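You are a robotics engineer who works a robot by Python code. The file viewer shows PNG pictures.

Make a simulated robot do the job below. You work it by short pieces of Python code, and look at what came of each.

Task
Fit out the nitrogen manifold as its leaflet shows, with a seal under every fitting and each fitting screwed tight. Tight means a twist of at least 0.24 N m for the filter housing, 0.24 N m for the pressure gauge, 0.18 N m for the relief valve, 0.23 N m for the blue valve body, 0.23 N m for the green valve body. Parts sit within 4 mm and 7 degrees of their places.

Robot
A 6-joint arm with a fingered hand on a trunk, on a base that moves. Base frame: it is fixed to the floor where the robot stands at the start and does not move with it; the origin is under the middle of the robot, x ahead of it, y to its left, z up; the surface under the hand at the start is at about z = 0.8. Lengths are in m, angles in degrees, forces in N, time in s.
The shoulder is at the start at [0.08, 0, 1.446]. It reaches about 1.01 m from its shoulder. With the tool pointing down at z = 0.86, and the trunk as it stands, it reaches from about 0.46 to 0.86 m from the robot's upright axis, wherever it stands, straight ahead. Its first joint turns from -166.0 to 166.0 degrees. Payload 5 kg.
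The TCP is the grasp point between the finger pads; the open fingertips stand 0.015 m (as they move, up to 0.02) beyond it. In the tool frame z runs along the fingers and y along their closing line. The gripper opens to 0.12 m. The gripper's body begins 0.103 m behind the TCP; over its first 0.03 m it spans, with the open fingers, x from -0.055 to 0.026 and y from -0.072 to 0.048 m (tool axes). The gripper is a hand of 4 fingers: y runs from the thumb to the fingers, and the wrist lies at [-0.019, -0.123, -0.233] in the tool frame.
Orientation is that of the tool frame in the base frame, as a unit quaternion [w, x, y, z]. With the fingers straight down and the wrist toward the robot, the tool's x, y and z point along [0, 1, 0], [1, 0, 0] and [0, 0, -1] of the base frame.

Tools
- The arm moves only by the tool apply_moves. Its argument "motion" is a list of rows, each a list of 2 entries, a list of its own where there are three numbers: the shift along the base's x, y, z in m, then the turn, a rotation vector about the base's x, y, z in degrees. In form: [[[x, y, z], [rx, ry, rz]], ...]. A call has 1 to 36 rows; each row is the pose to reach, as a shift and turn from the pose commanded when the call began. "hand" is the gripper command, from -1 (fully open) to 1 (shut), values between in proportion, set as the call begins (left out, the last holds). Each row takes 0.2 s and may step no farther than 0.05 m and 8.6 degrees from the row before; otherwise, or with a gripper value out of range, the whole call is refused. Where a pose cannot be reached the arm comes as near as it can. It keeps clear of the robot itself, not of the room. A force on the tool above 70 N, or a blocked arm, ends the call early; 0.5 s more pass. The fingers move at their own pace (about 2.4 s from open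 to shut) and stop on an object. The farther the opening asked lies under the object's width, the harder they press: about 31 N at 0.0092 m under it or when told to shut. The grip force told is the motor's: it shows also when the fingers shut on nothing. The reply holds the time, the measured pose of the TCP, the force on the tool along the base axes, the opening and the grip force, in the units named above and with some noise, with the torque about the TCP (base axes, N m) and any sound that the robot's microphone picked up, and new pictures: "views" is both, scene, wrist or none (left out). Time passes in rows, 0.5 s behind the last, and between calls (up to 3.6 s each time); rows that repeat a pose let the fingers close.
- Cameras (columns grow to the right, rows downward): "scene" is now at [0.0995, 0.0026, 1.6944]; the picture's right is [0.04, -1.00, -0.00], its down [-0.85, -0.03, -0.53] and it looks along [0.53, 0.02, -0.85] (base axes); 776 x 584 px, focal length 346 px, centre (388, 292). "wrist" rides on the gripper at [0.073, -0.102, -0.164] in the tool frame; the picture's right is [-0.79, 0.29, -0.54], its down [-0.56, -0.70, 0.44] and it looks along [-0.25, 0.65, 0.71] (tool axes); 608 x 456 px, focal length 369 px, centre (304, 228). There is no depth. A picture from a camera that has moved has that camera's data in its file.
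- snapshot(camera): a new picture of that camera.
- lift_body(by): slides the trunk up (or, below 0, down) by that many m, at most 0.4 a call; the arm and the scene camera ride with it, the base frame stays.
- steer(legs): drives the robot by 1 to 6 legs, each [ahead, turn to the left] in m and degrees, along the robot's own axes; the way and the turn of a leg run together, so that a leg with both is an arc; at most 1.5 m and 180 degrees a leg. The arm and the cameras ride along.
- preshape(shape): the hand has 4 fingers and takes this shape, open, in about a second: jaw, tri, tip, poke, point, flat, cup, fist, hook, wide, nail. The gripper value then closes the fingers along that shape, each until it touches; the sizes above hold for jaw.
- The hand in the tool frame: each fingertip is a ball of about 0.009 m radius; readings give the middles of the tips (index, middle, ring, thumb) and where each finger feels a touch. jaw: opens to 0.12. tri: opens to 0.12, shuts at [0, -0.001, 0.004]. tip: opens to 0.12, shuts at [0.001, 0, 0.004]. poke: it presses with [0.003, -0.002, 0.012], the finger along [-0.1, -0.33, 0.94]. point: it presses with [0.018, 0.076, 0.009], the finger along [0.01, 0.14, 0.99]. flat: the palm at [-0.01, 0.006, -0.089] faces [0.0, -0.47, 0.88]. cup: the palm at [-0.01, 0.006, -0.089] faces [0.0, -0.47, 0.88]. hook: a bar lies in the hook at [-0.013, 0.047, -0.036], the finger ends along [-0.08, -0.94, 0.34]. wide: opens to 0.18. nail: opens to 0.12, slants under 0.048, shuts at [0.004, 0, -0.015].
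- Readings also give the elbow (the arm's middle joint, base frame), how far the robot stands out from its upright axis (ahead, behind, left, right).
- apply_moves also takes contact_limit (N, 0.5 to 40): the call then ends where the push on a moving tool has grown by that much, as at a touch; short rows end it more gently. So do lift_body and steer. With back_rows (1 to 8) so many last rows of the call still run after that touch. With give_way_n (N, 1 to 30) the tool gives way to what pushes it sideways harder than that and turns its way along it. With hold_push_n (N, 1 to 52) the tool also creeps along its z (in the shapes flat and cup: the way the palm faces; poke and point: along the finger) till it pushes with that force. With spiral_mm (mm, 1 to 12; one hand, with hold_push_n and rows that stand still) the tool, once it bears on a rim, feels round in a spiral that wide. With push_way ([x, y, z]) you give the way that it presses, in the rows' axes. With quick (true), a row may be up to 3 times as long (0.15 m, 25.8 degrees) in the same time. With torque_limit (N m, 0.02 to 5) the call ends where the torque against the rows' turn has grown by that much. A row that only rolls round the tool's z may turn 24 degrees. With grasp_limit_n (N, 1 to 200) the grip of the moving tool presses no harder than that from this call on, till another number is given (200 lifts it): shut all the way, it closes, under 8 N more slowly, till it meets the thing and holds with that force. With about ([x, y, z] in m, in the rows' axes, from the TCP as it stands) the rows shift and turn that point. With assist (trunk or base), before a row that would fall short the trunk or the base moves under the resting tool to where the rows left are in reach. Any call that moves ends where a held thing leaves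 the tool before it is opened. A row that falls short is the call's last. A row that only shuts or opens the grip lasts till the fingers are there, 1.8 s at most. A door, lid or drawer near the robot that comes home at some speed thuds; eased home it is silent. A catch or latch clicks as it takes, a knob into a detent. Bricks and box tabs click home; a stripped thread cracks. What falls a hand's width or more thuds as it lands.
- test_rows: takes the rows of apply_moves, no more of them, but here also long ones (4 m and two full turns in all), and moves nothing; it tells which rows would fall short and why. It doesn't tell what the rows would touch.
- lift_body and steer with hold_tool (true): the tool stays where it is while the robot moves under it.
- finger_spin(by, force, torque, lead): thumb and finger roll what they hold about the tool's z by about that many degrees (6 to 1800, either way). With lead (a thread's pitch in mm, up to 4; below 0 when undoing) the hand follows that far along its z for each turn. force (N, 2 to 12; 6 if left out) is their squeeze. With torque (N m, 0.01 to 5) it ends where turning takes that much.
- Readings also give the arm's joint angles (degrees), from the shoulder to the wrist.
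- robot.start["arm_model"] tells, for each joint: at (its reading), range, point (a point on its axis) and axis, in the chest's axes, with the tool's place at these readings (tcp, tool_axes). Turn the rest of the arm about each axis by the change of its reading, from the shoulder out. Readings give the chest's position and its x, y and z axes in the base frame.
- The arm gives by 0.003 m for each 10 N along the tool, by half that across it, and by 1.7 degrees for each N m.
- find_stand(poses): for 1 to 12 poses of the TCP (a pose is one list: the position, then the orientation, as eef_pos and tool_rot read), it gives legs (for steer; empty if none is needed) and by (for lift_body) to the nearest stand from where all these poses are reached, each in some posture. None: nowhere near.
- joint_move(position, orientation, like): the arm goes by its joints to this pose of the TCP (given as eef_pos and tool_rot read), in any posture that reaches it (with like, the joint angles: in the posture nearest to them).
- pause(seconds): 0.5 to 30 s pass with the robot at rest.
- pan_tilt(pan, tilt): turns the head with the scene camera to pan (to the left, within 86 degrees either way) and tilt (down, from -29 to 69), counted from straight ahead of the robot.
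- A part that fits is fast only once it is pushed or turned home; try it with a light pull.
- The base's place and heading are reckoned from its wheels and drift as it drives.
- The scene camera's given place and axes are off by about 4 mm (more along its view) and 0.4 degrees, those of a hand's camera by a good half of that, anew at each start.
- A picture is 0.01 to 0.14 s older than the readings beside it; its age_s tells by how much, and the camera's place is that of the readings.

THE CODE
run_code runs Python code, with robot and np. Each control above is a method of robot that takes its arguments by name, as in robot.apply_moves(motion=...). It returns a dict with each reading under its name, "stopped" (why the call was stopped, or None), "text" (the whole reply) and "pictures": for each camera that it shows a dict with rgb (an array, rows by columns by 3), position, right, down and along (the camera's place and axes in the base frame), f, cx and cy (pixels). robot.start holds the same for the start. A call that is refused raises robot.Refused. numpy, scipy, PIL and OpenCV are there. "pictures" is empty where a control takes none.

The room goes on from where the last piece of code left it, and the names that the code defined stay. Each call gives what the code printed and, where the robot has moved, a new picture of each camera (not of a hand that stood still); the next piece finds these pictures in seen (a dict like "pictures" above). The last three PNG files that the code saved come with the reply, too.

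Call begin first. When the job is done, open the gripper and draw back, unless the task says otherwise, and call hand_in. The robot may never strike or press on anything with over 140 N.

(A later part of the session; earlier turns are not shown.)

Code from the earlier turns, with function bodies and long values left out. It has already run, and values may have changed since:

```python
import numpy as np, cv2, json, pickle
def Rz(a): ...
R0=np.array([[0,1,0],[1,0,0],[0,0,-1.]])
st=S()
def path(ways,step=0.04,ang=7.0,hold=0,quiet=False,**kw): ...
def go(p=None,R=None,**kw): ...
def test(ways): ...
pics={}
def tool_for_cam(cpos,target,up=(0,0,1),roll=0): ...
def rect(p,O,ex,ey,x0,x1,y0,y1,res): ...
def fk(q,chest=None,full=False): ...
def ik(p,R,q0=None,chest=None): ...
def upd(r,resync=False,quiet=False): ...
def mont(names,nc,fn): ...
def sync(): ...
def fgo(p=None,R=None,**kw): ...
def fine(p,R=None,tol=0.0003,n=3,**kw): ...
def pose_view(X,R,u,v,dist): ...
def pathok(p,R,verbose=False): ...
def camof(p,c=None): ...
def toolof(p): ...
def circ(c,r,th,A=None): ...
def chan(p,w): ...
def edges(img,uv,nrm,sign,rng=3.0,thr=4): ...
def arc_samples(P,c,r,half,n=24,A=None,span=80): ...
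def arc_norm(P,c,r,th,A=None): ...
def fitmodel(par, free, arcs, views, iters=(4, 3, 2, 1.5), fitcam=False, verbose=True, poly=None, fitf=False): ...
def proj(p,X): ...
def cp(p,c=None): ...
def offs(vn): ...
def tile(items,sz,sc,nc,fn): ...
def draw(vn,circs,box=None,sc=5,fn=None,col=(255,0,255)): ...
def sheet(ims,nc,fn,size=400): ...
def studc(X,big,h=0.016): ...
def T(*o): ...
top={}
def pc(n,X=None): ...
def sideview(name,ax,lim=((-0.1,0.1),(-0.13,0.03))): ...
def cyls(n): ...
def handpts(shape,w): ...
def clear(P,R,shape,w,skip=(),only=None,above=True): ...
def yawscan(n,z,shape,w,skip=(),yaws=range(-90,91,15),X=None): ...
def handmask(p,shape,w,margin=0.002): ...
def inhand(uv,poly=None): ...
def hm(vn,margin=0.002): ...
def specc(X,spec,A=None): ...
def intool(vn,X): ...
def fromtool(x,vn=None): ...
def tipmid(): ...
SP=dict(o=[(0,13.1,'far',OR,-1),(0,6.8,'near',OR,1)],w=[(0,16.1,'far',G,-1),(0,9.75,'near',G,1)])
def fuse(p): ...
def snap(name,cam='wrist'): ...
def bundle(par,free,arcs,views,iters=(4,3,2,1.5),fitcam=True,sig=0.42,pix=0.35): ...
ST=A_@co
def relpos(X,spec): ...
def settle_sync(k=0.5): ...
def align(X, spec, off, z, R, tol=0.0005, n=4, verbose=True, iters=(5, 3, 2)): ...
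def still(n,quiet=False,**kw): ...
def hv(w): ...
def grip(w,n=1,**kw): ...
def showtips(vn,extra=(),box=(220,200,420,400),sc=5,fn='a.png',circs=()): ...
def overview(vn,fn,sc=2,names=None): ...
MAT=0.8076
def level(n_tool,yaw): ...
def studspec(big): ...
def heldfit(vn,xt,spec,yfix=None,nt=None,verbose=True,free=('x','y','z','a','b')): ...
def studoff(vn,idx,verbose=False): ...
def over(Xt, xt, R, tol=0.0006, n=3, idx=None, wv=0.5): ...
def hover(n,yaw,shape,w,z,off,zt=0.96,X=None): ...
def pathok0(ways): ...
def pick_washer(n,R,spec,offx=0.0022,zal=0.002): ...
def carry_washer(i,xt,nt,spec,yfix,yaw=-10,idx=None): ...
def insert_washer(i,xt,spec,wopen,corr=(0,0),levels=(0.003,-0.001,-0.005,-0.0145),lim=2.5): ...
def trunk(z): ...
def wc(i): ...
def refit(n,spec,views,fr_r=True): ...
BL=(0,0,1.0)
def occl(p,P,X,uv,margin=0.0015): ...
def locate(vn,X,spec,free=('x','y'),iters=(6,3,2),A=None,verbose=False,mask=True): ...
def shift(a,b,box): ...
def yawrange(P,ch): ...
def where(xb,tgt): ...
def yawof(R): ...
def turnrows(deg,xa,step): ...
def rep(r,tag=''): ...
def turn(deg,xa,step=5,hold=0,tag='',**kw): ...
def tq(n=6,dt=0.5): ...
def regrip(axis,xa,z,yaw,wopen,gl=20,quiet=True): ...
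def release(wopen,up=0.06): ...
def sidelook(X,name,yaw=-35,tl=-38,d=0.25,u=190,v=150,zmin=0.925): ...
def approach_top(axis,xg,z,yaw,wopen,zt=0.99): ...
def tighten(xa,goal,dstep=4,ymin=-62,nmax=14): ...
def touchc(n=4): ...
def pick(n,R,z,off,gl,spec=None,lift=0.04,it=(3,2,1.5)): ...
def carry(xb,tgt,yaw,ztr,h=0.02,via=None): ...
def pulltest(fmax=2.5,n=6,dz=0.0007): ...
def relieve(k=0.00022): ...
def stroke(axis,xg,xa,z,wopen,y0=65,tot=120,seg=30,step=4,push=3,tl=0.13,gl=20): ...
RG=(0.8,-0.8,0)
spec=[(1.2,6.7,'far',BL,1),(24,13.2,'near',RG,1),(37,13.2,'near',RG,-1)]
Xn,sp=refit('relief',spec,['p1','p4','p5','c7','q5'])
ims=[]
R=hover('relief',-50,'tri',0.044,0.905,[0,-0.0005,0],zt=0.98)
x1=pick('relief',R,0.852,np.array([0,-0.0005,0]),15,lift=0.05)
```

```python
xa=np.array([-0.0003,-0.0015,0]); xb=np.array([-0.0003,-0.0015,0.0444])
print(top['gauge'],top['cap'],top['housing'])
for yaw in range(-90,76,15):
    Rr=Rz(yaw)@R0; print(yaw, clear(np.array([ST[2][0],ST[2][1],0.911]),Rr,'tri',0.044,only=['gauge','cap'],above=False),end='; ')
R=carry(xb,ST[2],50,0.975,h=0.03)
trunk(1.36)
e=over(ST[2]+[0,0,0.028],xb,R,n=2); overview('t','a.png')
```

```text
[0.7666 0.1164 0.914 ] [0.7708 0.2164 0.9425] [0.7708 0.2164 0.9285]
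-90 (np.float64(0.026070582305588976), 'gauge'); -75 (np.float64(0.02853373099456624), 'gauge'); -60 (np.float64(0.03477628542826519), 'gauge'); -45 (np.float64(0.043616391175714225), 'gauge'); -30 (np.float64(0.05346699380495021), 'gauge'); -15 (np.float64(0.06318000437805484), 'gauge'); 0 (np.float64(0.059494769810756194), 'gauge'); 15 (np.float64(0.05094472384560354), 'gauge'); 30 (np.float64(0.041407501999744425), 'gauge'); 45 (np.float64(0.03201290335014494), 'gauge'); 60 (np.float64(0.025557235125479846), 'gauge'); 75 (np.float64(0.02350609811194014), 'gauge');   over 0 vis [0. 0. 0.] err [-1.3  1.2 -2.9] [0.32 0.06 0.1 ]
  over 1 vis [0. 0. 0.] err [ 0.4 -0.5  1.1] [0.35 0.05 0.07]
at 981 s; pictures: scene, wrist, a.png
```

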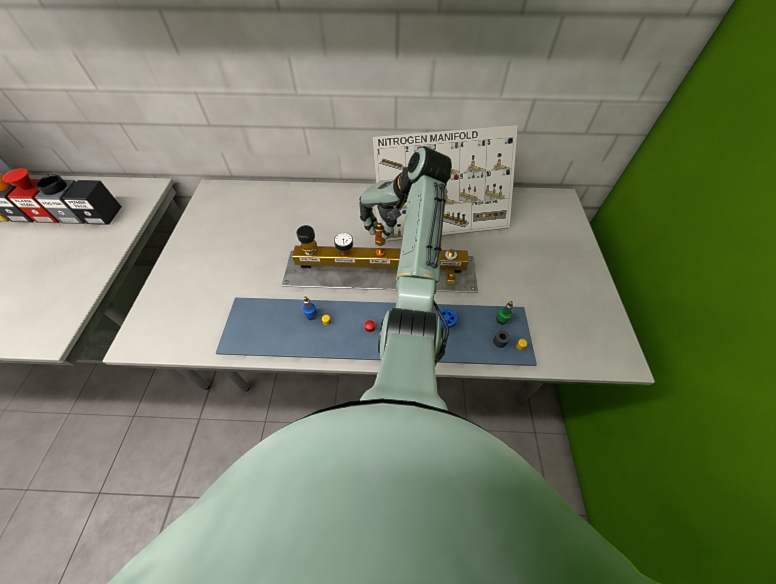

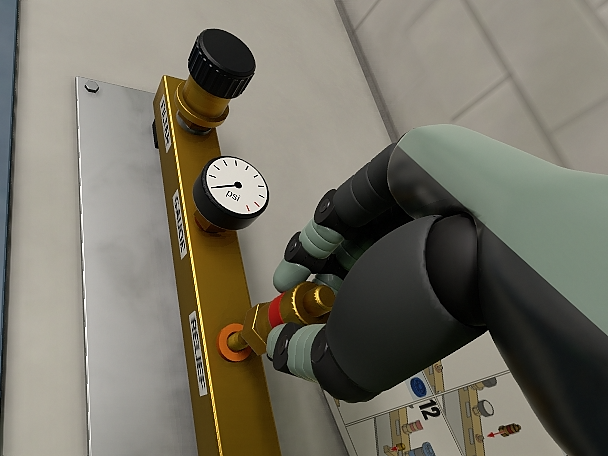

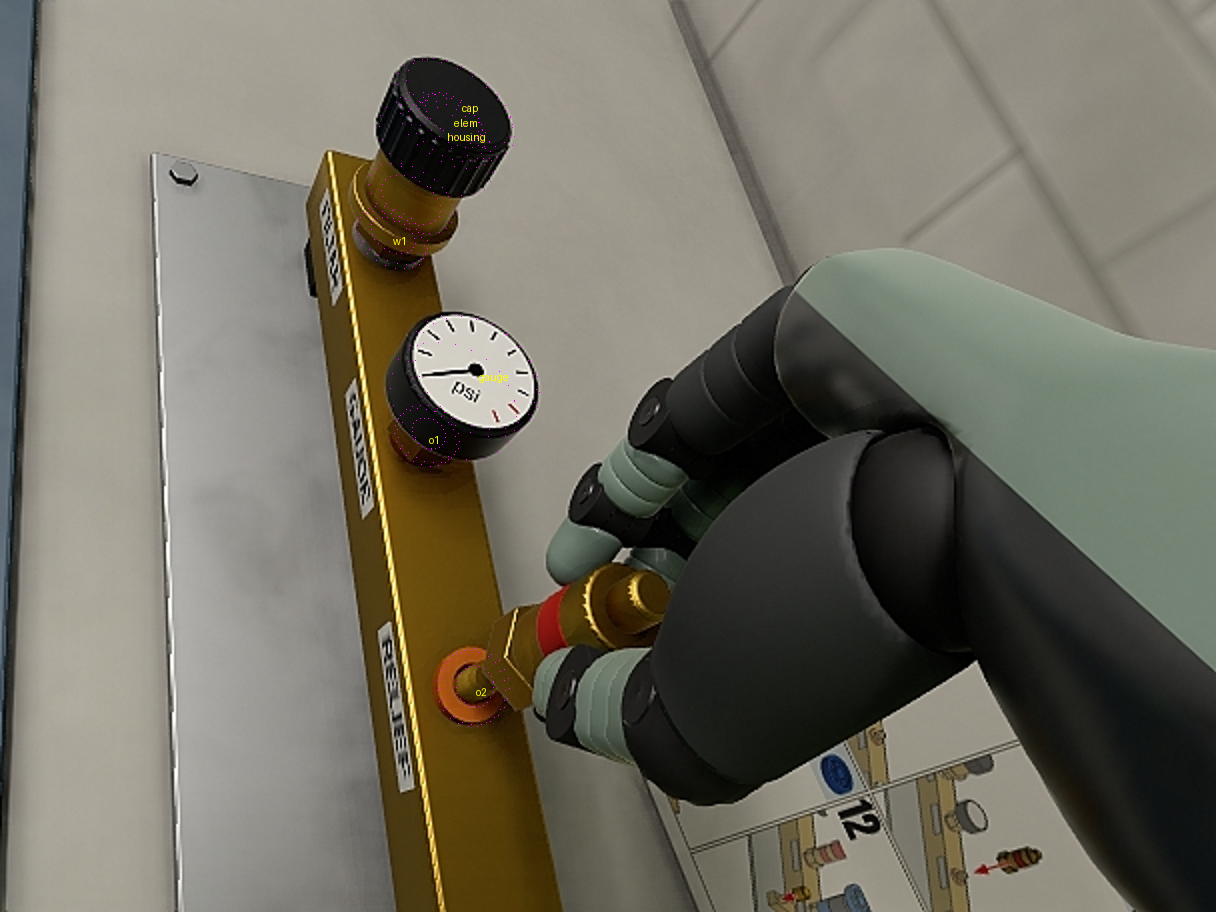

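```python
go(st.p+[0,0,-0.023],step=0.006,hold=2,quiet=True)
e=over(ST[2]+[0,0,0.004],xb,R,n=3)
r=go(st.p+[0,0,-0.018],step=0.001,contact_limit=4,hold=1,quiet=True); rep(r,'down'); where(xb,ST[2])
relieve(); where(xb,ST[2])
```

```text
over 0 vis [0. 0. 0.] err [ 0.5 -0.3  0.6] [0.3  0.14 0.08]
t=985.8 p [0.7616 0.0189 0.9164] dR [-0.1  0.1 50. ] F [-0.9, 0.6, -1.8] T [0.04, -0.03, 0.03] open 0.0157 ff 14.9 stop: stopped in row 14: the force on the tool changed by as much as was asked; the commanded pose now lies on the row's line, as far along as the tool got
   | touch: [[0.0071, 0.0088, 0.0049], [-0.0094, 0.009, 0.0053], -, [0.0016, -0.0135, 0.003]]
   | joints allow a turn about the tool's z of: [150.0, -40.0]
   | stopped in row 14: the force on the tool changed by as much as was asked; the commanded pose now lies on the row's line, as far along as the tool got
down t985.8 p [761.6  18.9 916.4] yaw 50.0 tilt [-0.  -0.1] F [-0.9, 0.6, -1.8] T [0.04, -0.03, 0.03] op 0.0157 ff 14.9 stopped in row 14: the force on the tool changed by as much as was asked; the commanded pose now lies on the row's line, as far along as the tool got
bottom-stud top mm [-1.5  0.4 -7.7] yaw 50.0
relieve t987.4 p [761.8  18.8 916.4] yaw 49.9 tilt [-0.1 -0.1] F [-0.85, 0.9, -0.37] T [0.03, -0.03, 0.02] op 0.0154 ff 15.2
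bottom-stud top mm [-1.3  0.2 -7.8] yaw 49.9
at 987 s; pictures: scene, wrist
```

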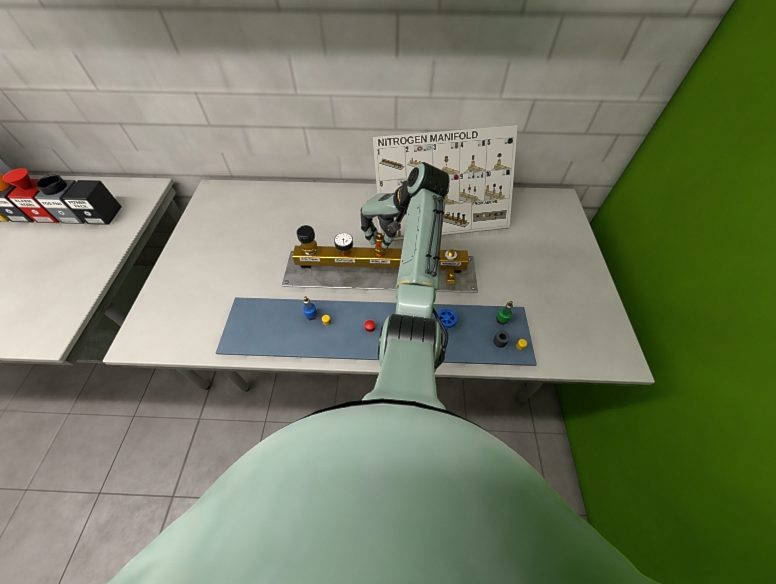

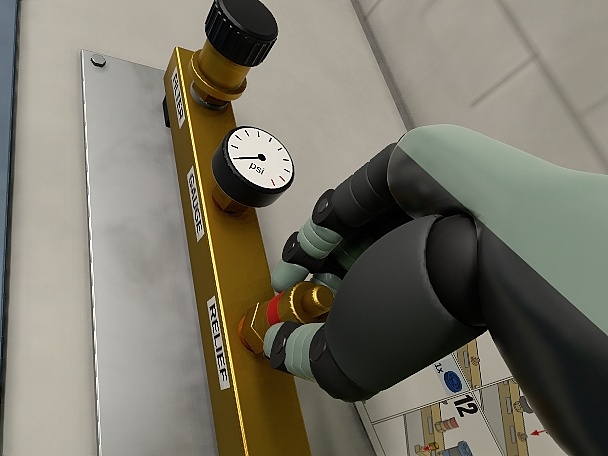

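```python
r=still(6,quiet=True,hold_push_n=4); rep(r,'push'); where(xb,ST[2])
for k in range(4):
    r=turn(-30,xa,step=4,hold_push_n=4,torque_limit=0.13,tag='turn')
    if r['stopped']: break
where(xb,ST[2])
print(pulltest(1.6+2.2)); where(xb,ST[2]); touchc()
```

```text
push t988.8 p [761.7  18.9 916.2] yaw 49.9 tilt [-0.  -0.1] F [-0.41, 0.6, 1.78] T [0.02, 0.0, -0.06] op 0.0152 ff 15.0
bottom-stud top mm [-1.3  0.3 -8. ] yaw 49.9
turn t990.9 p [764.1  19.1 917.3] yaw 19.8 tilt [ 0.1 -0.1] F [0.5, 2.5, 3.0] T [0.04, 0.0, 0.02] op 0.0152 ff 15.6
turn t992.9 p [763.8  17.4 914.8] yaw -10.3 tilt [-0.3 -0.1] F [-0.4, 1.9, 1.6] T [-0.03, -0.03, -0.02] op 0.0153 ff 15.3
turn t994.8 p [763.5  17.9 915.4] yaw -39.9 tilt [-0.   0.1] F [3.9, 0.2, 1.5] T [-0.03, -0.03, 0.04] op 0.0153 ff 15.3
turn t996.8 p [762.9  15.5 915.7] yaw -70.2 tilt [0.3 0.2] F [1.9, 0.6, 1.9] T [-0.03, -0.03, 0.04] op 0.0158 ff 15.4
bottom-stud top mm [-0.1  0.9 -7.4] yaw -70.2
pull t997.6 p [763.   15.5 915.7] yaw -70.1 tilt [-0.   0.1] F [1.86, -0.62, 0.47] T [-0.01, 0.0, -0.01] op 0.0158 ff 14.8
pull t998.5 p [762.9  15.5 915.8] yaw -70.1 tilt [-0.   0.1] F [2.62, -0.16, -0.92] T [-0.04, -0.01, 0.04] op 0.0158 ff 15.0
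pull t999.5 p [762.9  15.4 915.9] yaw -70.0 tilt [-0.   0.1] F [3.45, 1.03, -2.87] T [-0.05, -0.02, 0.01] op 0.0157 ff 15.0
pull t1000.4 p [762.9  15.5 916. ] yaw -70.1 tilt [-0.   0.1] F [3.48, 0.58, -2.89] T [-0.04, -0.05, 0.0] op 0.0157 ff 15.2
pull t1001.3 p [762.9  15.6 916.1] yaw -70.1 tilt [-0.1  0.1] F [3.79, -0.56, -4.41] T [-0.03, -0.03, 0.02] op 0.0157 ff 14.4
True
bottom-stud top mm [ 0.2  0.6 -7.8] yaw -70.1
touch centre [-0.7 -1.5] r 12.6 z [5.2 5.  3.2] F [4.25, -0.1, -4.23]
at 1003 s; pictures: scene, wrist
```

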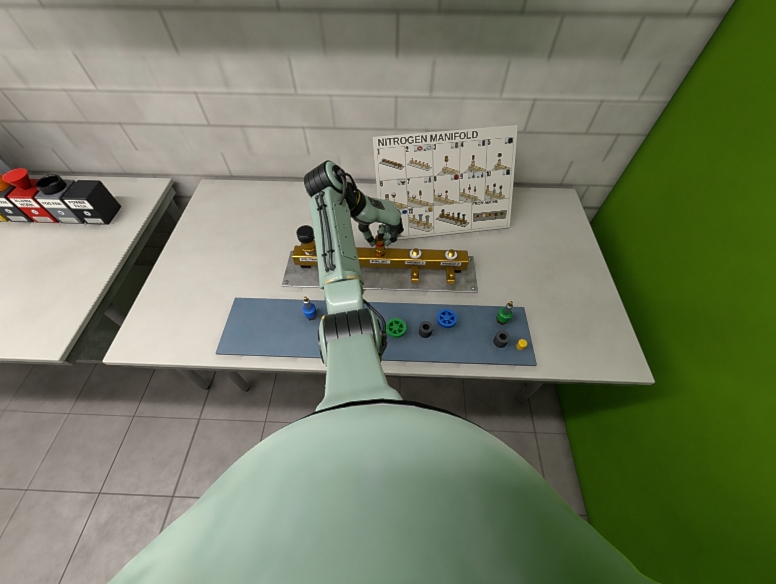

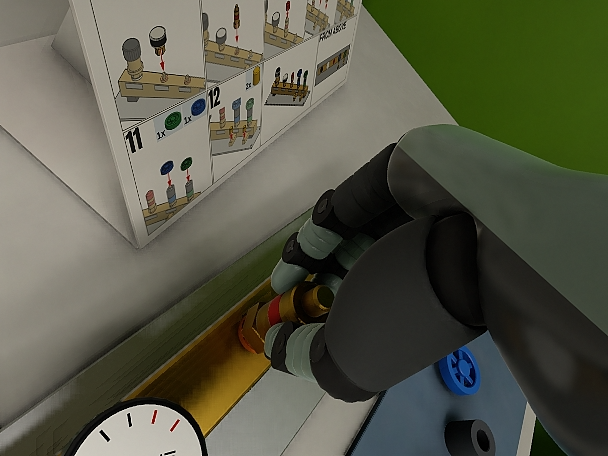

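```python
xa=np.array([-0.0005,-0.0013,0]); xg=np.array([-0.0004,-0.0012,0])
for k in range(5):
    hit=stroke(ST[2],xg,xa,0.9148-0.0004*k,0.044,y0=50,tot=120,gl=20)
    if hit: break
print(k,hit); touchc()
```

```text
turn t1020.5 p [761.2  15.2 914. ] yaw -69.5 tilt [-0.1 -0.1] F [-6.9, -1.9, 2.3] T [-0.08, 0.07, 0.04] op 0.0148 ff 19.8 [0.06, 0.01, -0.01, 0.04]
turn t1038.6 p [761.4  15.  913.6] yaw -70.3 tilt [-0.2  0.1] F [-5.5, 0.7, 3.3] T [0.01, 0.06, 0.04] op 0.0144 ff 19.9 [0.01, 0.03, 0.06, 0.04]
turn t1056.8 p [762.2  14.2 912.5] yaw -69.9 tilt [ 0.4 -0.1] F [-5.2, -2.2, 2.9] T [-0.02, 0.0, 0.03] op 0.0155 ff 20.3 [0.03, 0.0, 0.04, 0.03]
turn t1075.0 p [761.9  15.3 913.8] yaw -70.0 tilt [-0.3 -0.3] F [-3.6, -0.6, 2.6] T [-0.02, -0.02, 0.04] op 0.014 ff 20.4 [0.05, 0.04, 0.03, 0.04]
turn t1092.3 p [762.9  16.5 911.6] yaw -70.4 tilt [-0.2 -0. ] F [0.0, -0.6, 3.0] T [-0.02, 0.0, 0.03] op 0.0146 ff 20.5 [0.02, 0.02, 0.03, 0.03]
4 False
touch centre [-1.1 -1.3] r 12.6 z [5.1 3.8 3.1] F [1.18, -0.31, 2.84]
at 1094 s; pictures: scene, wrist
```

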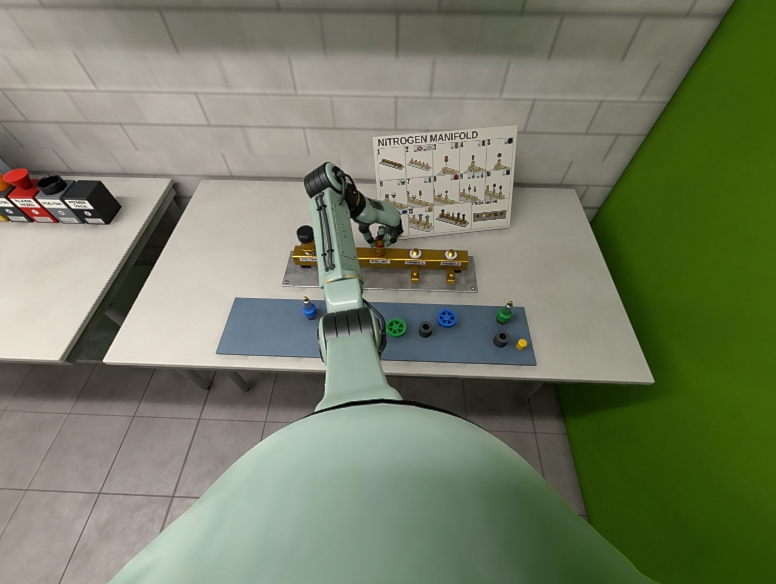

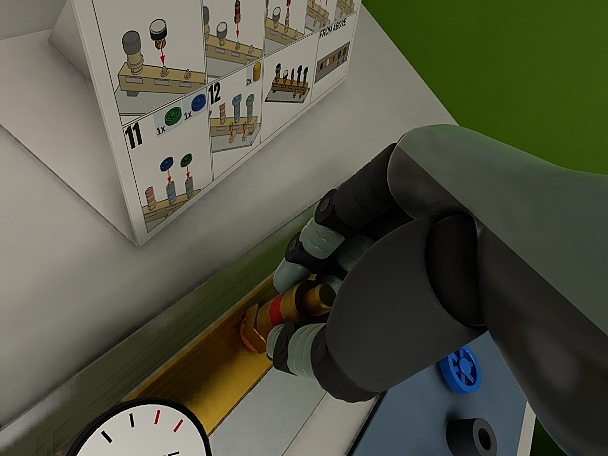

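```python
xa=np.array([-0.0007,-0.0011,0])
for k in range(5,10):
    hit=stroke(ST[2],xg,xa,0.9148-0.0004*k,0.044,y0=50,tot=120,gl=22)
    if hit: break
print(k,hit)
```

```text
turn t1111.3 p [761.5  15.  912.3] yaw -69.6 tilt [ 0.3 -0.2] F [-3.3, -1.4, 3.0] T [-0.05, -0.02, 0.03] op 0.0142 ff 21.8 [0.02, 0.04, 0.01, 0.03]
turn t1129.2 p [761.7  15.8 909. ] yaw -69.7 tilt [ 0.1 -0.1] F [-3.7, 1.7, 2.2] T [0.01, 0.04, 0.01] op 0.0146 ff 21.8 [0.01, 0.03, -0.02, 0.01]
grip t1139.1 p [762.5  18.6 910.8] yaw 49.6 tilt [0. 0.] F [0.21, 0.08, 0.09] T [0.01, -0.01, -0.02] op 0.018 ff 15.2
    [[0.0082, 0.0087, 0.004], [-0.0078, 0.0092, 0.0036], None, [0.0003, -0.0137, 0.0029]]
turn t1141.1 p [762.9  16.9 910.2] yaw 19.5 tilt [0.2 0.4] F [-0.5, -0.5, 3.1] T [0.03, -0.02, 0.02] op 0.0167 ff 22.1
turn t1143.3 p [763.7  15.6 908.8] yaw -10.6 tilt [-0.1 -0.1] F [-0.5, -0.4, 2.3] T [-0.02, 0.02, -0.01] op 0.0167 ff 21.9
turn t1145.2 p [763.7  15.7 908.5] yaw -40.1 tilt [0.2 0.2] F [-2.8, -0.4, 4.3] T [-0.01, 0.01, 0.04] op 0.016 ff 21.9
turn t1147.9 p [763.8  15.8 908.4] yaw -67.3 tilt [ 0.2 -0.2] F [-0.6, 0.2, 0.5] T [-0.03, -0.04, 0.17] op 0.016 ff 22.3 stopped in row 8: the torque grew by the amount asked; the commanded pose is now the measured one
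  mean T [-0.018 -0.03   0.188] Tz [0.12 0.2  0.21 0.22] F [-1.1 -0.1  0. ] [0.02, -0.01, 0.04, 0.17]
7 True
at 1150 s; pictures: scene, wrist
```

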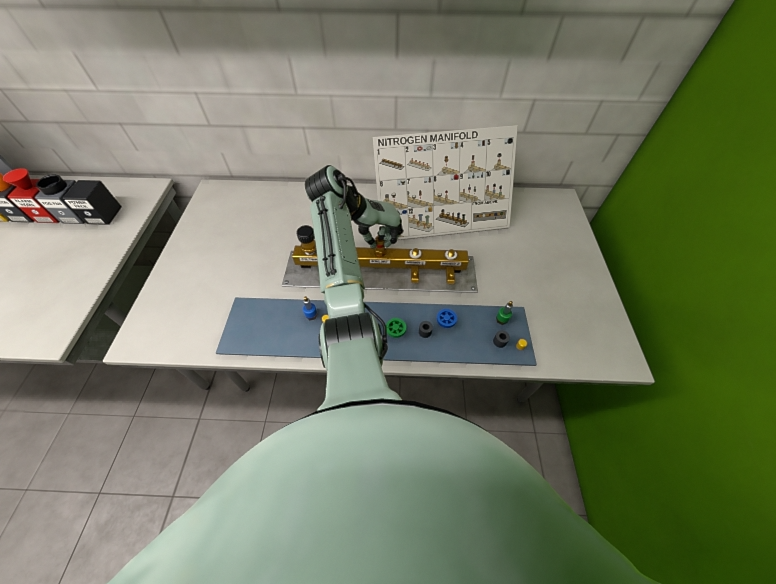

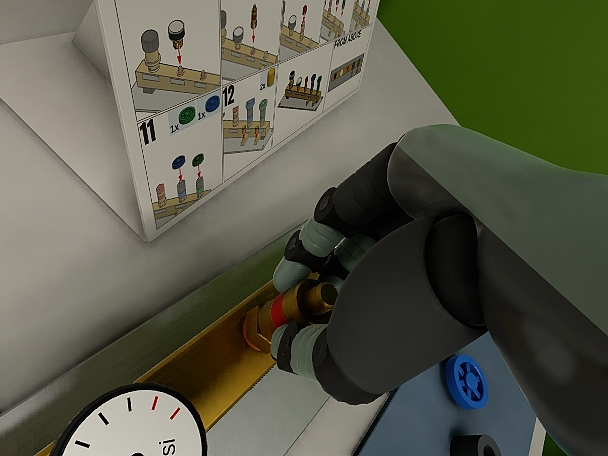

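```python
ok=tighten(xa,0.245,dstep=3,ymin=-88); print(ok, yawof(st.R)); T_=tq(6)
```

```text
tight t1150.8 p [763.8  15.5 908.3] yaw -70.0 tilt [ 0.2 -0.3] F [-1.9, -1.2, 0.5] T [-0.02, -0.05, 0.24] op 0.0165 ff 22.2
  mean T [-0.008 -0.046  0.22 ] Tz [0.17 0.24 0.24 0.2  0.25] F [-1.8 -0.8 -0.1]
tight t1154.4 p [762.8  16.4 910.2] yaw -72.9 tilt [ 0.  -0.2] F [-3.1, 0.2, 3.0] T [0.0, -0.04, 0.25] op 0.0166 ff 21.5
  mean T [-0.    -0.036  0.26 ] Tz [0.25 0.29 0.26 0.26 0.24] F [-3.1 -0.4  2.4]
True -72.86475268642045
  mean T [ 0.008 -0.02   0.262] Tz [0.27 0.25 0.26 0.28 0.27 0.24] F [-3.3 -0.2  2.5]
at 1160 s; pictures: scene, wrist
```

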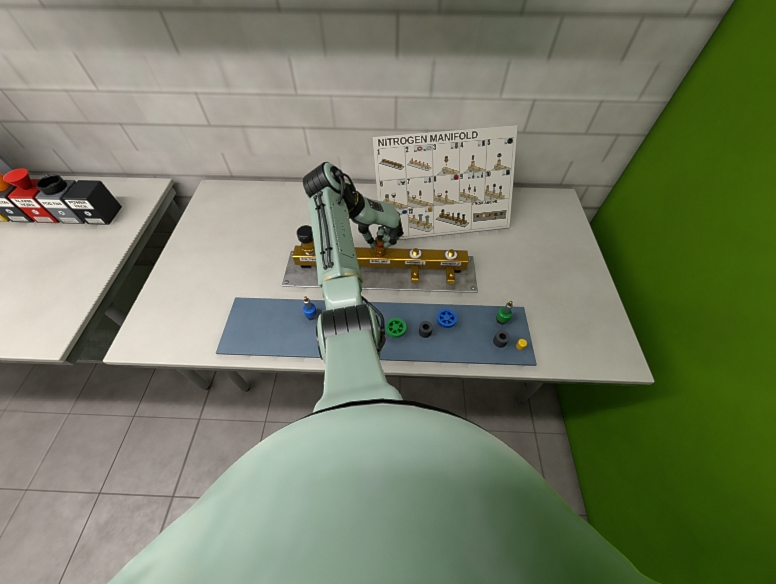

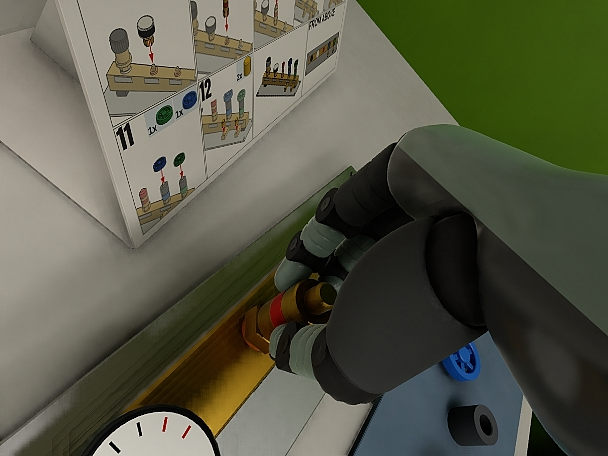

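```python
release(0.046,up=0.05); still(2,quiet=True); snap('r0'); T0=tq(3)
go([st.p[0],st.p[1],0.975],quiet=True)
go([0.745,0.0,0.975],Rz(-20)@R0,hold=3,quiet=True); snap('r1')
go([0.735,0.0,0.975],Rz(35)@R0,hold=3,quiet=True); snap('r2')
top['relief']=np.array([ST[2][0],ST[2][1],0.9325])
par=top['relief'].copy()
ims=[]
for vn in ('r0','r1','r2'):
    Xn=locate(vn,par,SP['relief'],iters=(4,2,1.5)); print(vn,Xn)
    u,v=proj(cp(pics[vn]),par-[0,0,0.03]); ims.append(draw(vn,specc(par,SP['relief']),box=(int(u-60),int(v-60),int(u+60),int(v+60)),sc=5))
X=top['red']; spec=[(3,14,'far',RG,-1),(18,14,'near',RG,-1)]
for vn in ('p3','c2','c8','p4','c5','r1'):
    u,v=proj(cp(pics[vn]),X-[0,0,0.01]); ims.append(draw(vn,specc(X,spec),box=(int(u-30),int(v-30),int(u+30),int(v+30)),sc=10))
sheet(ims,3,'a.png',600)
```

```text
mean T [ 0.01   0.007 -0.003] Tz [-0.02 -0.01  0.02] F [-0.1 -0.  -0.3]
r0 [0.7609 0.0164 0.9325]
r1 [0.7614 0.0167 0.9325]
r2 [0.762  0.0165 0.9325]
at 1171 s; pictures: scene, wrist, a.png
```

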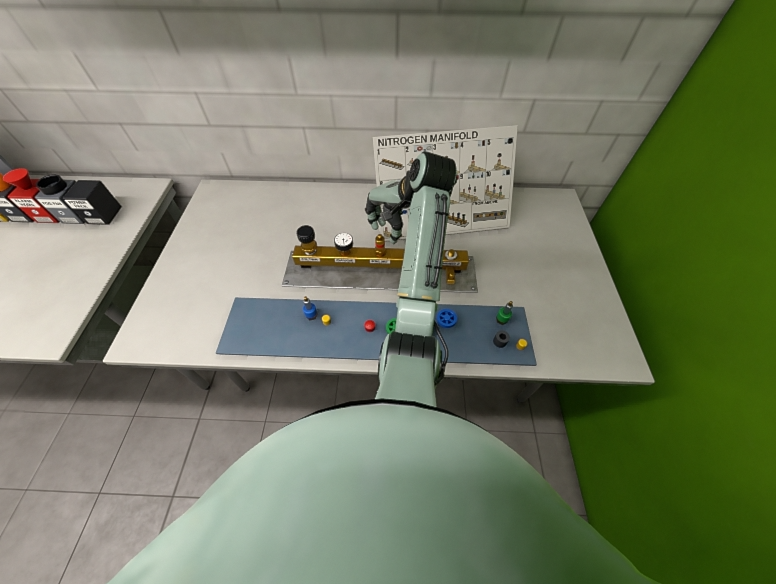

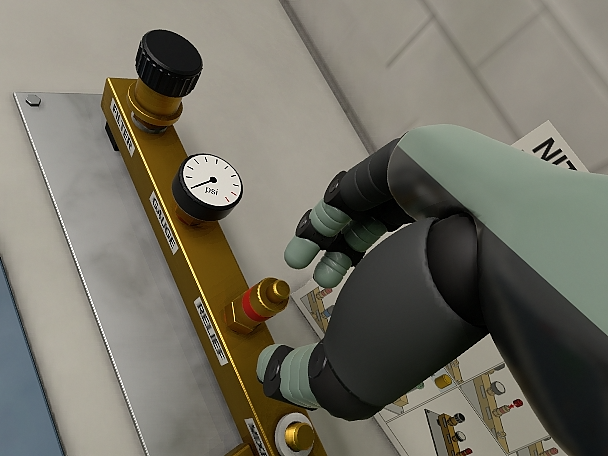

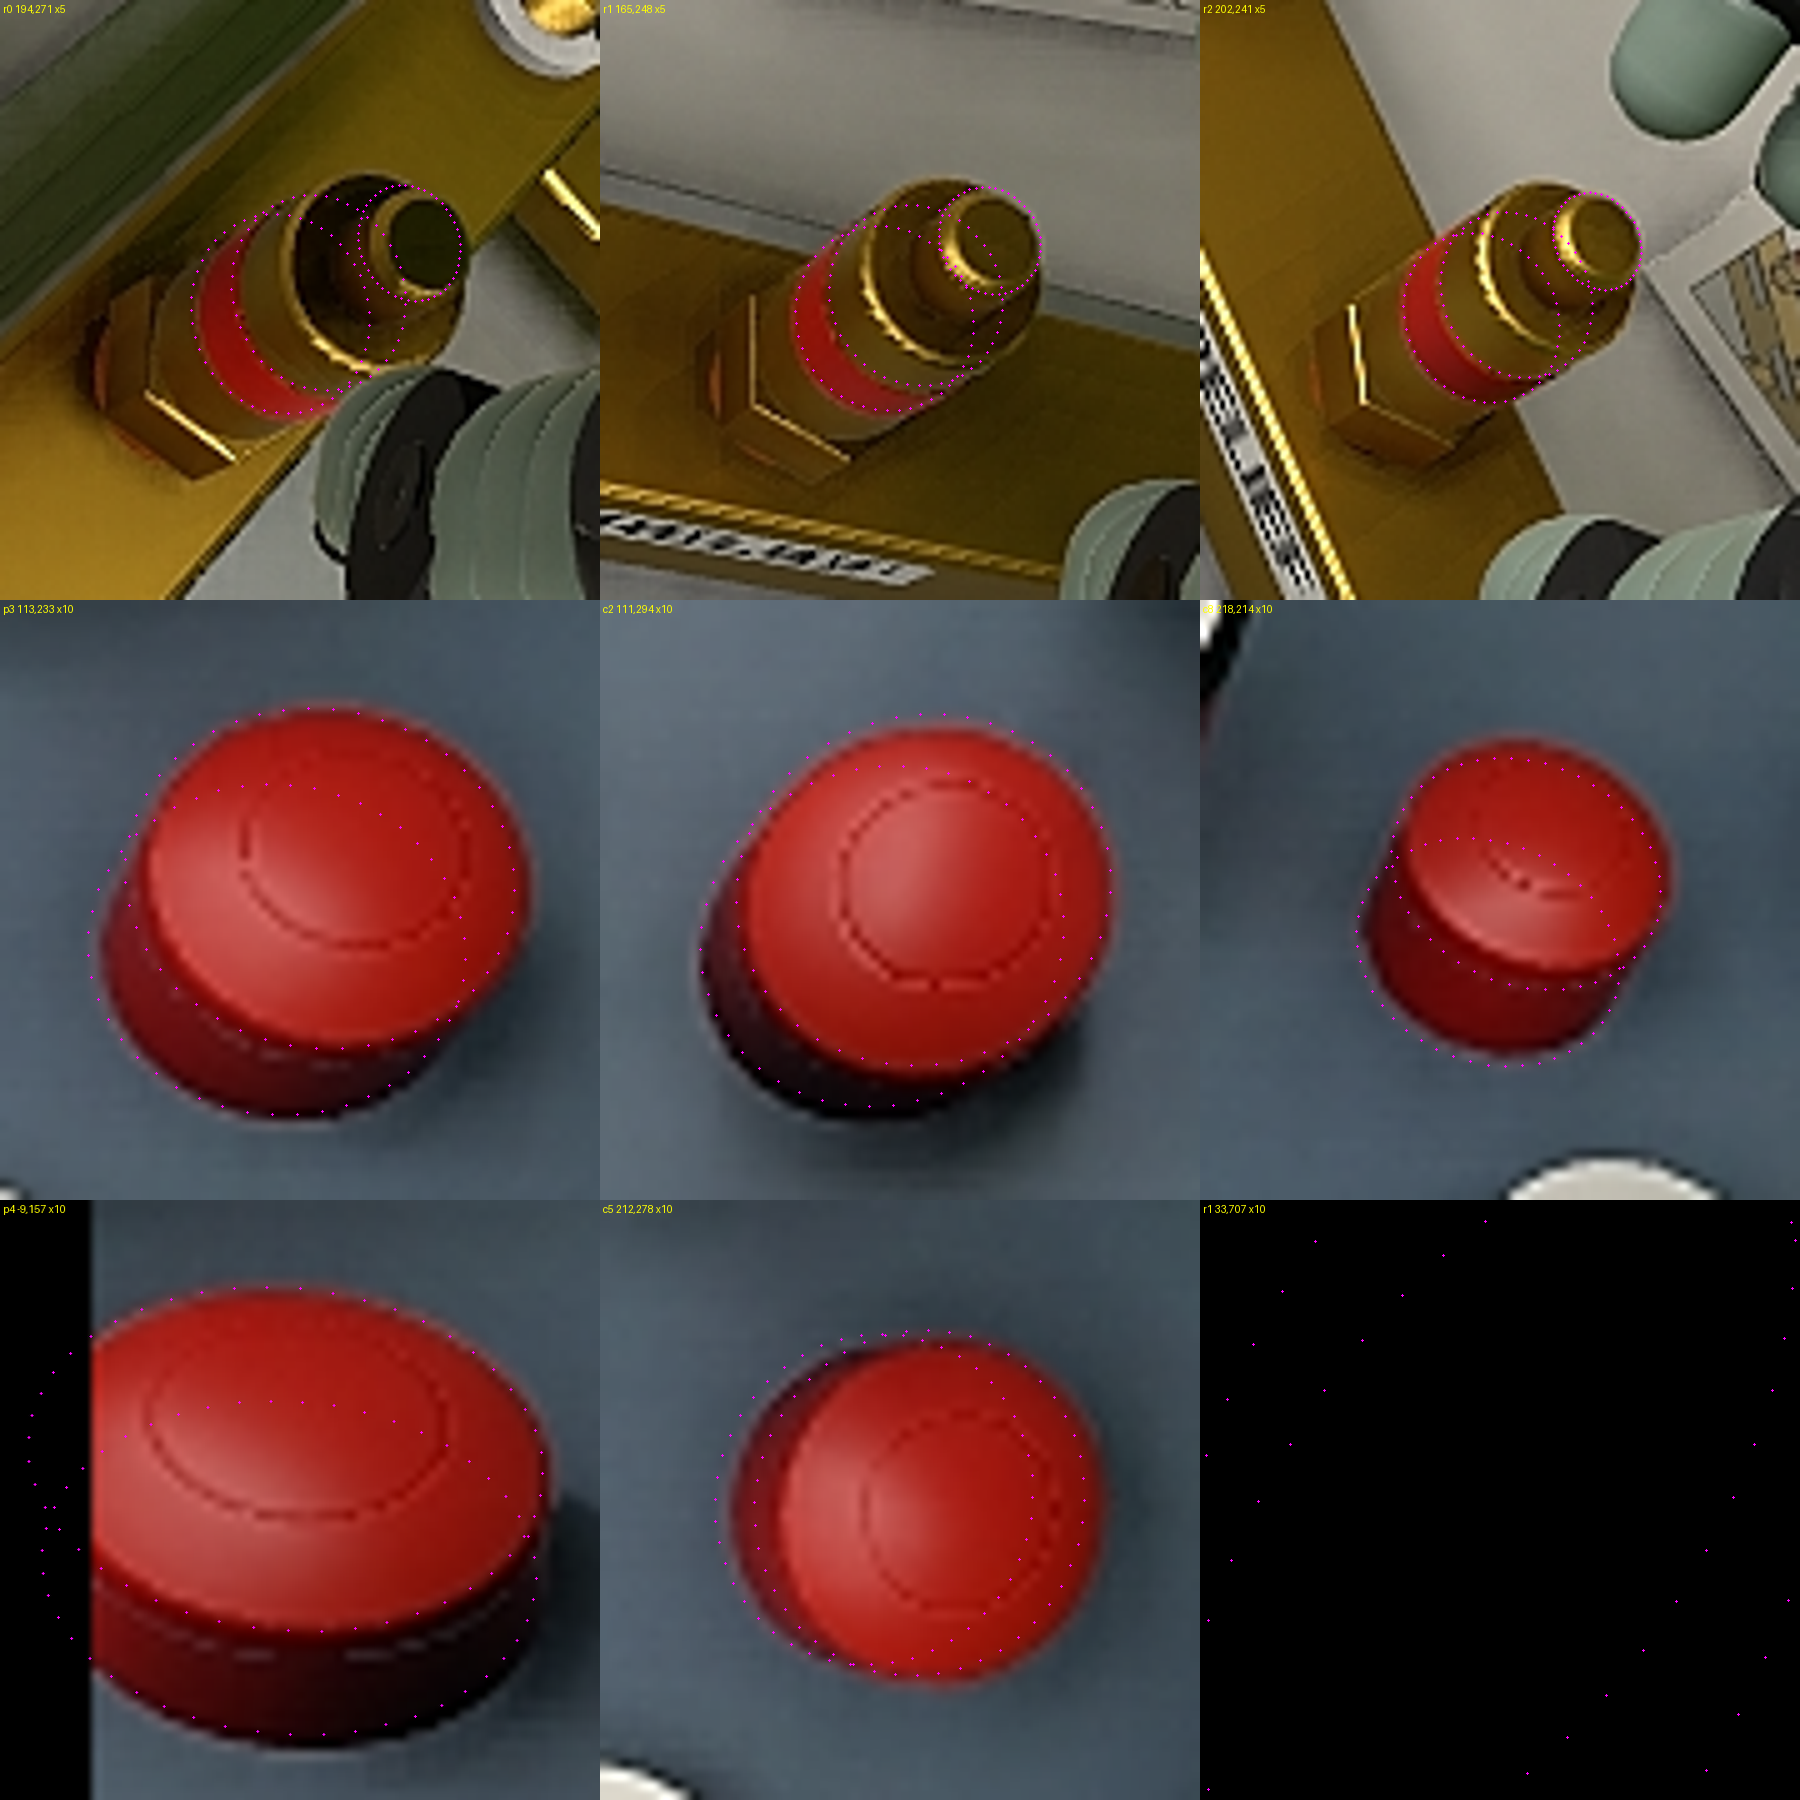

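```python
Xr,_=refit('relief',SP['relief'],['r0','r1','r2']); print(Xr,_)
Xn,sp=refit('red',[(3,14,'far',RG,-1),(18,14,'near',BL,1)],['p3','c2','c8','p4','c5']); print(Xn,sp)
top['red']=Xn; SP['red']=sp
yawscan('red',MAT+0.0158,'tri',0.044)
```

```text
n 204 med 0.079 {'x': '761.3(0.30)', 'y': '16.8(0.30)', 'z': '932.0(0.69)', 'r0': '7.8(0.23)', 'r1': '12.4(0.13)', 'r2': '13.0(0.08)', 'd1': '23.5(0.49)', 'd2': '34.6(0.45)'}
[ 0.7648 -0.6418  1.5005] [-0.0981 -0.2405 -0.1095] [2.5  2.5  2.5  0.25 0.25 0.25]
off rms [0.12   0.1892 0.2703]
[0.7613 0.0168 0.932 ] [(1.2, np.float64(7.77), 'far', (0, 0, 1.0), 1), (np.float64(23.5), np.float64(12.4), 'near', (0.8, -0.8, 0), 1), (np.float64(34.6), np.float64(13.03), 'near', (0.8, -0.8, 0), -1)]
n 249 med 0.06 {'x': '551.1(0.26)', 'y': '43.3(0.20)', 'z': '827.4(0.58)', 'r0': '13.8(0.08)', 'r1': '13.8(0.07)', 'd1': '19.8(0.26)'}
[ 0.7648 -0.6418  1.5005] [-0.0981 -0.2405 -0.1095] [2.5  2.5  2.5  0.25 0.25 0.25]
off rms [0.4411 0.2029 0.0859]
[0.5511 0.0433 0.8274] [(3.0, np.float64(13.79), 'far', (0.8, -0.8, 0), -1), (np.float64(19.8), np.float64(13.84), 'near', (0, 0, 1.0), 1)]
red -90:-10(gw) X  -75:-10(gw) x  -60:-4(gw) x  -45:7(gw)  -30:17(gw)  -15:25(gw)  0:32(gw)  15:26(gw)  30:17(gw)  45:8(gw)  60:0(gw)  75:-4(gw) x  90:-4(gw) x
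at 1171 s; pictures: none, as the robot has not moved
```

```python
top['relief']=np.array([0.7617,0.0167,0.9327])
trunk(1.43)
R=hover('red',0,'tri',0.044,0.865,[0,-0.0012,0],zt=0.975)
x1=pick('red',R,MAT+0.0160,np.array([-0.0002,-0.0012,0]),10,lift=0.04); print(x1, st.p)
```

```text
t=1177.9 p [0.5516 0.0432 0.8657] dR [0.  0.3 0.2] F [0.2, 0.4, 0.7] T [-0.02, 0.02, -0.02] open 0.0466 ff 0.1 stop: None
   | mean force: [0.28, 0.09, -0.12]
   | joints allow a turn about the tool's z of: [90.0, -110.0]
  align 0 seen-model [-1.1 -0.6  0. ] err [-0.1 -0.  -0.5] [ 0.04 -0.27 -0.18]
  align 0 seen-model [ 0.1 -0.8  0. ] err [-0.4 -0.6 -3.2] [-0.04 -0.19 -0.13]
  align 1 seen-model [ 0.2 -1.3  0. ] err [-0.8 -0.4  0.4] [-0.12 -0.16 -0.15]
  align 2 seen-model [ 0.1 -1.3  0. ] err [-0.8 -0.3  0.4] [-0.11 -0.18 -0.15]
  align 3 seen-model [-0.4 -0.6  0. ] err [ 0.3 -0.4  0.3] [-0.07 -0.29 -0.15]
grip t1184.7 p [551.9  44.7 823.2] yaw 0.2 tilt [-0.2 -0. ] F [0.23, -0.09, 0.22] T [0.01, 0.01, 0.01] op 0.0208 ff 9.9
lift t1186.5 p [551.5  43.2 862.6] yaw 0.2 tilt [-0.2 -0. ] F [0.12, -0.15, -0.21] T [0.0, -0.02, 0.0] op 0.0208 ff 10.3
g0 top in tool [-0.6 -0.9 -4.1]
g top in tool [-1.   0.7 -4.1]
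t top in tool [-1.1  0.6 -4.1]
touch centre [-0.5 -0. ] r 14.0 z [3.3 3.1 2.2] F [-0.21, -0.27, -0.05]
[-0.0011  0.0006 -0.0041] [0.5508 0.0423 0.8624]
at 1189 s; pictures: scene, wrist, a.png, b.png
```

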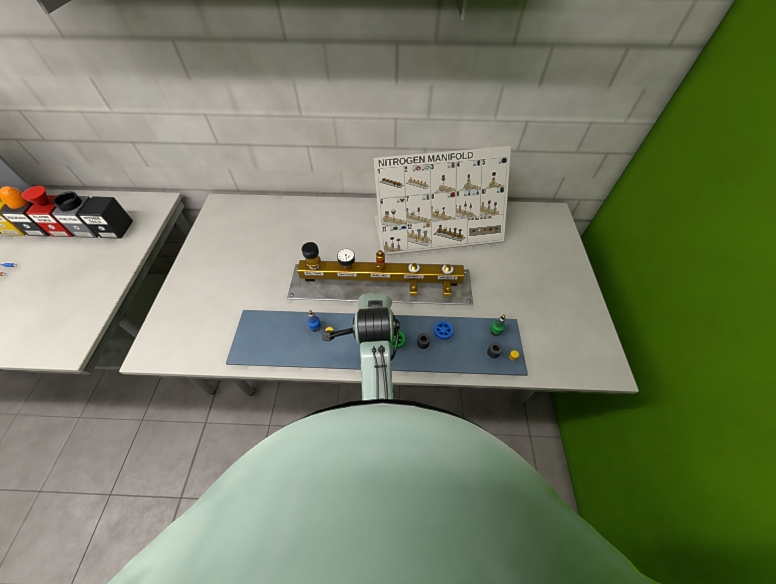

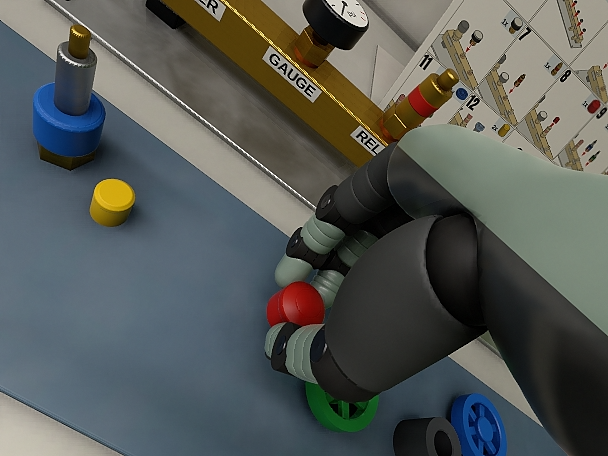

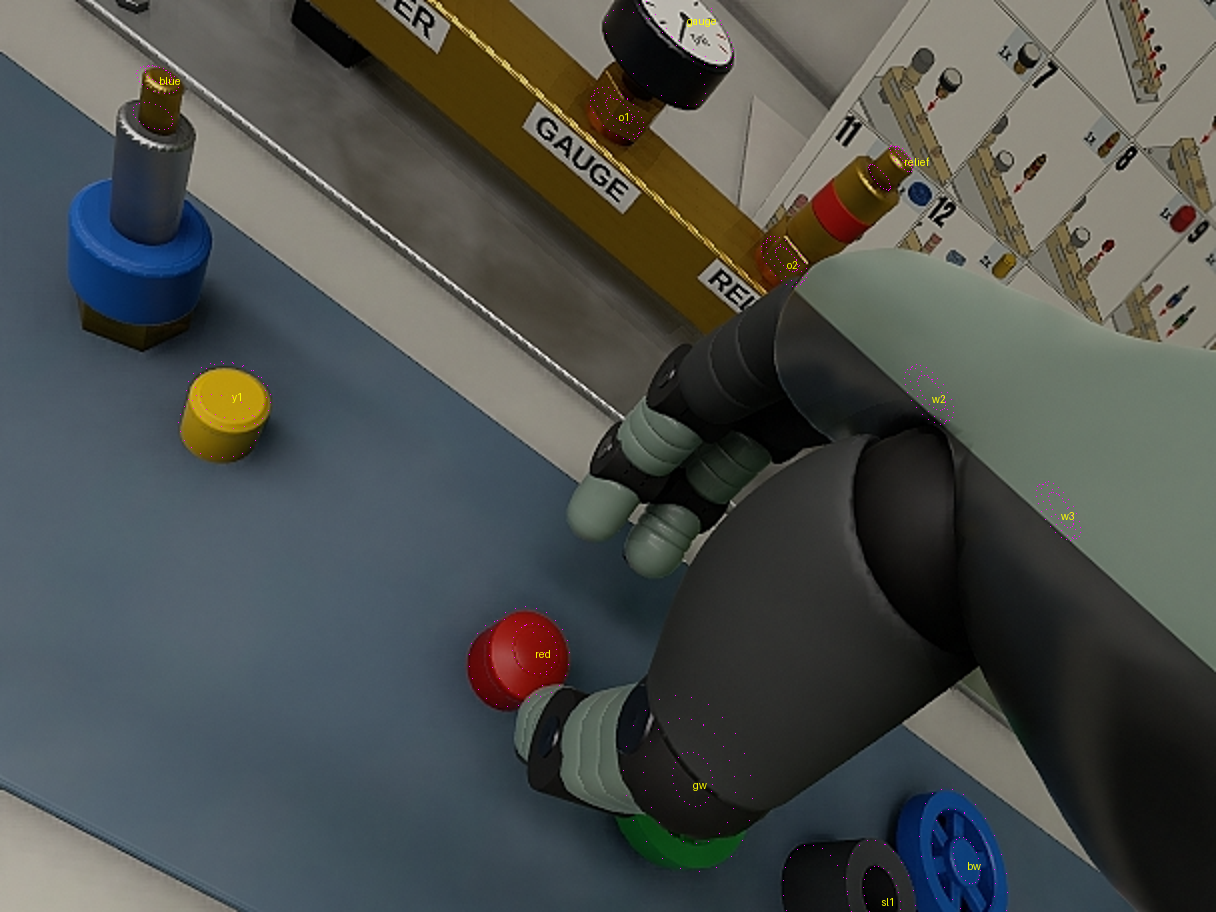

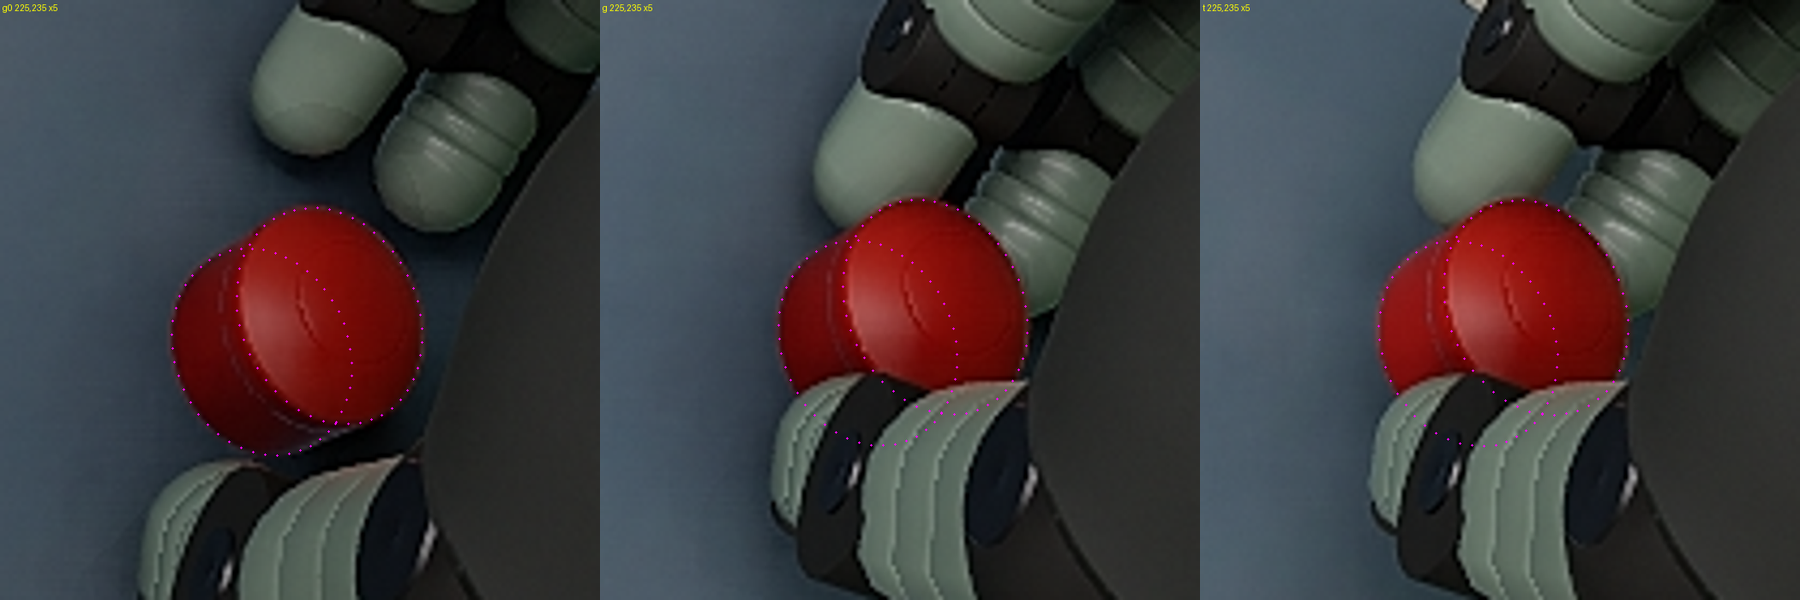

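```python
pics['n1']=pics['t']
xb=np.array([-0.0008,0.0003,0.0157]); xtop=x1.copy()
TG=top['relief'].copy()
R=carry(xb,TG,0,0.985,h=0.025)
def rel(vn,TG,specT,xtop,specH,itT=(3,2,1.5)):
    Pt,Rt=toolof(pics[vn]); A=Rt@np.diag([1,-1,-1.])
    Xt=locate(vn,TG,specT,iters=itT); Xh=locate(vn,fromtool(xtop,vn),specH,iters=(2.5,1.5),A=A)
    print('target seen-model',((Xt-TG)*1000).round(1),'held in tool',(intool(vn,Xh)*1000).round(1),'held-target',((Xh-Xt)*1000).round(1))
    draw(vn,specc(Xt,specT)+specc(Xh,specH,A),box=(205,255,365,415),sc=6,fn='a.png'); return Xt,Xh
e=over(TG+[0,0,0.02],xb,R,n=2); rel('t',TG,SP['relief'][1:],xtop,SP['red'])
```

```text
over 0 vis [0. 0. 0.] err [-0.1 -1.4 -5.9] [-0.1  -0.34 -0.1 ]
Traceback (most recent call last):
  File "code120", line 10, in <module>
    e=over(TG+[0,0,0.02],xb,R,n=2); rel('t',TG,SP['relief'][1:],xtop,SP['red'])
  File "code42", line 20, in over
    r=go(st.p+(e-(dR@Rt@xt-Rt@xt))*g,dR@st.R,hold=2,quiet=True)
TypeError: rel() missing 4 required positional arguments: 'TG', 'specT', 'xtop', and 'specH'
at 1193 s; pictures: scene, wrist
```

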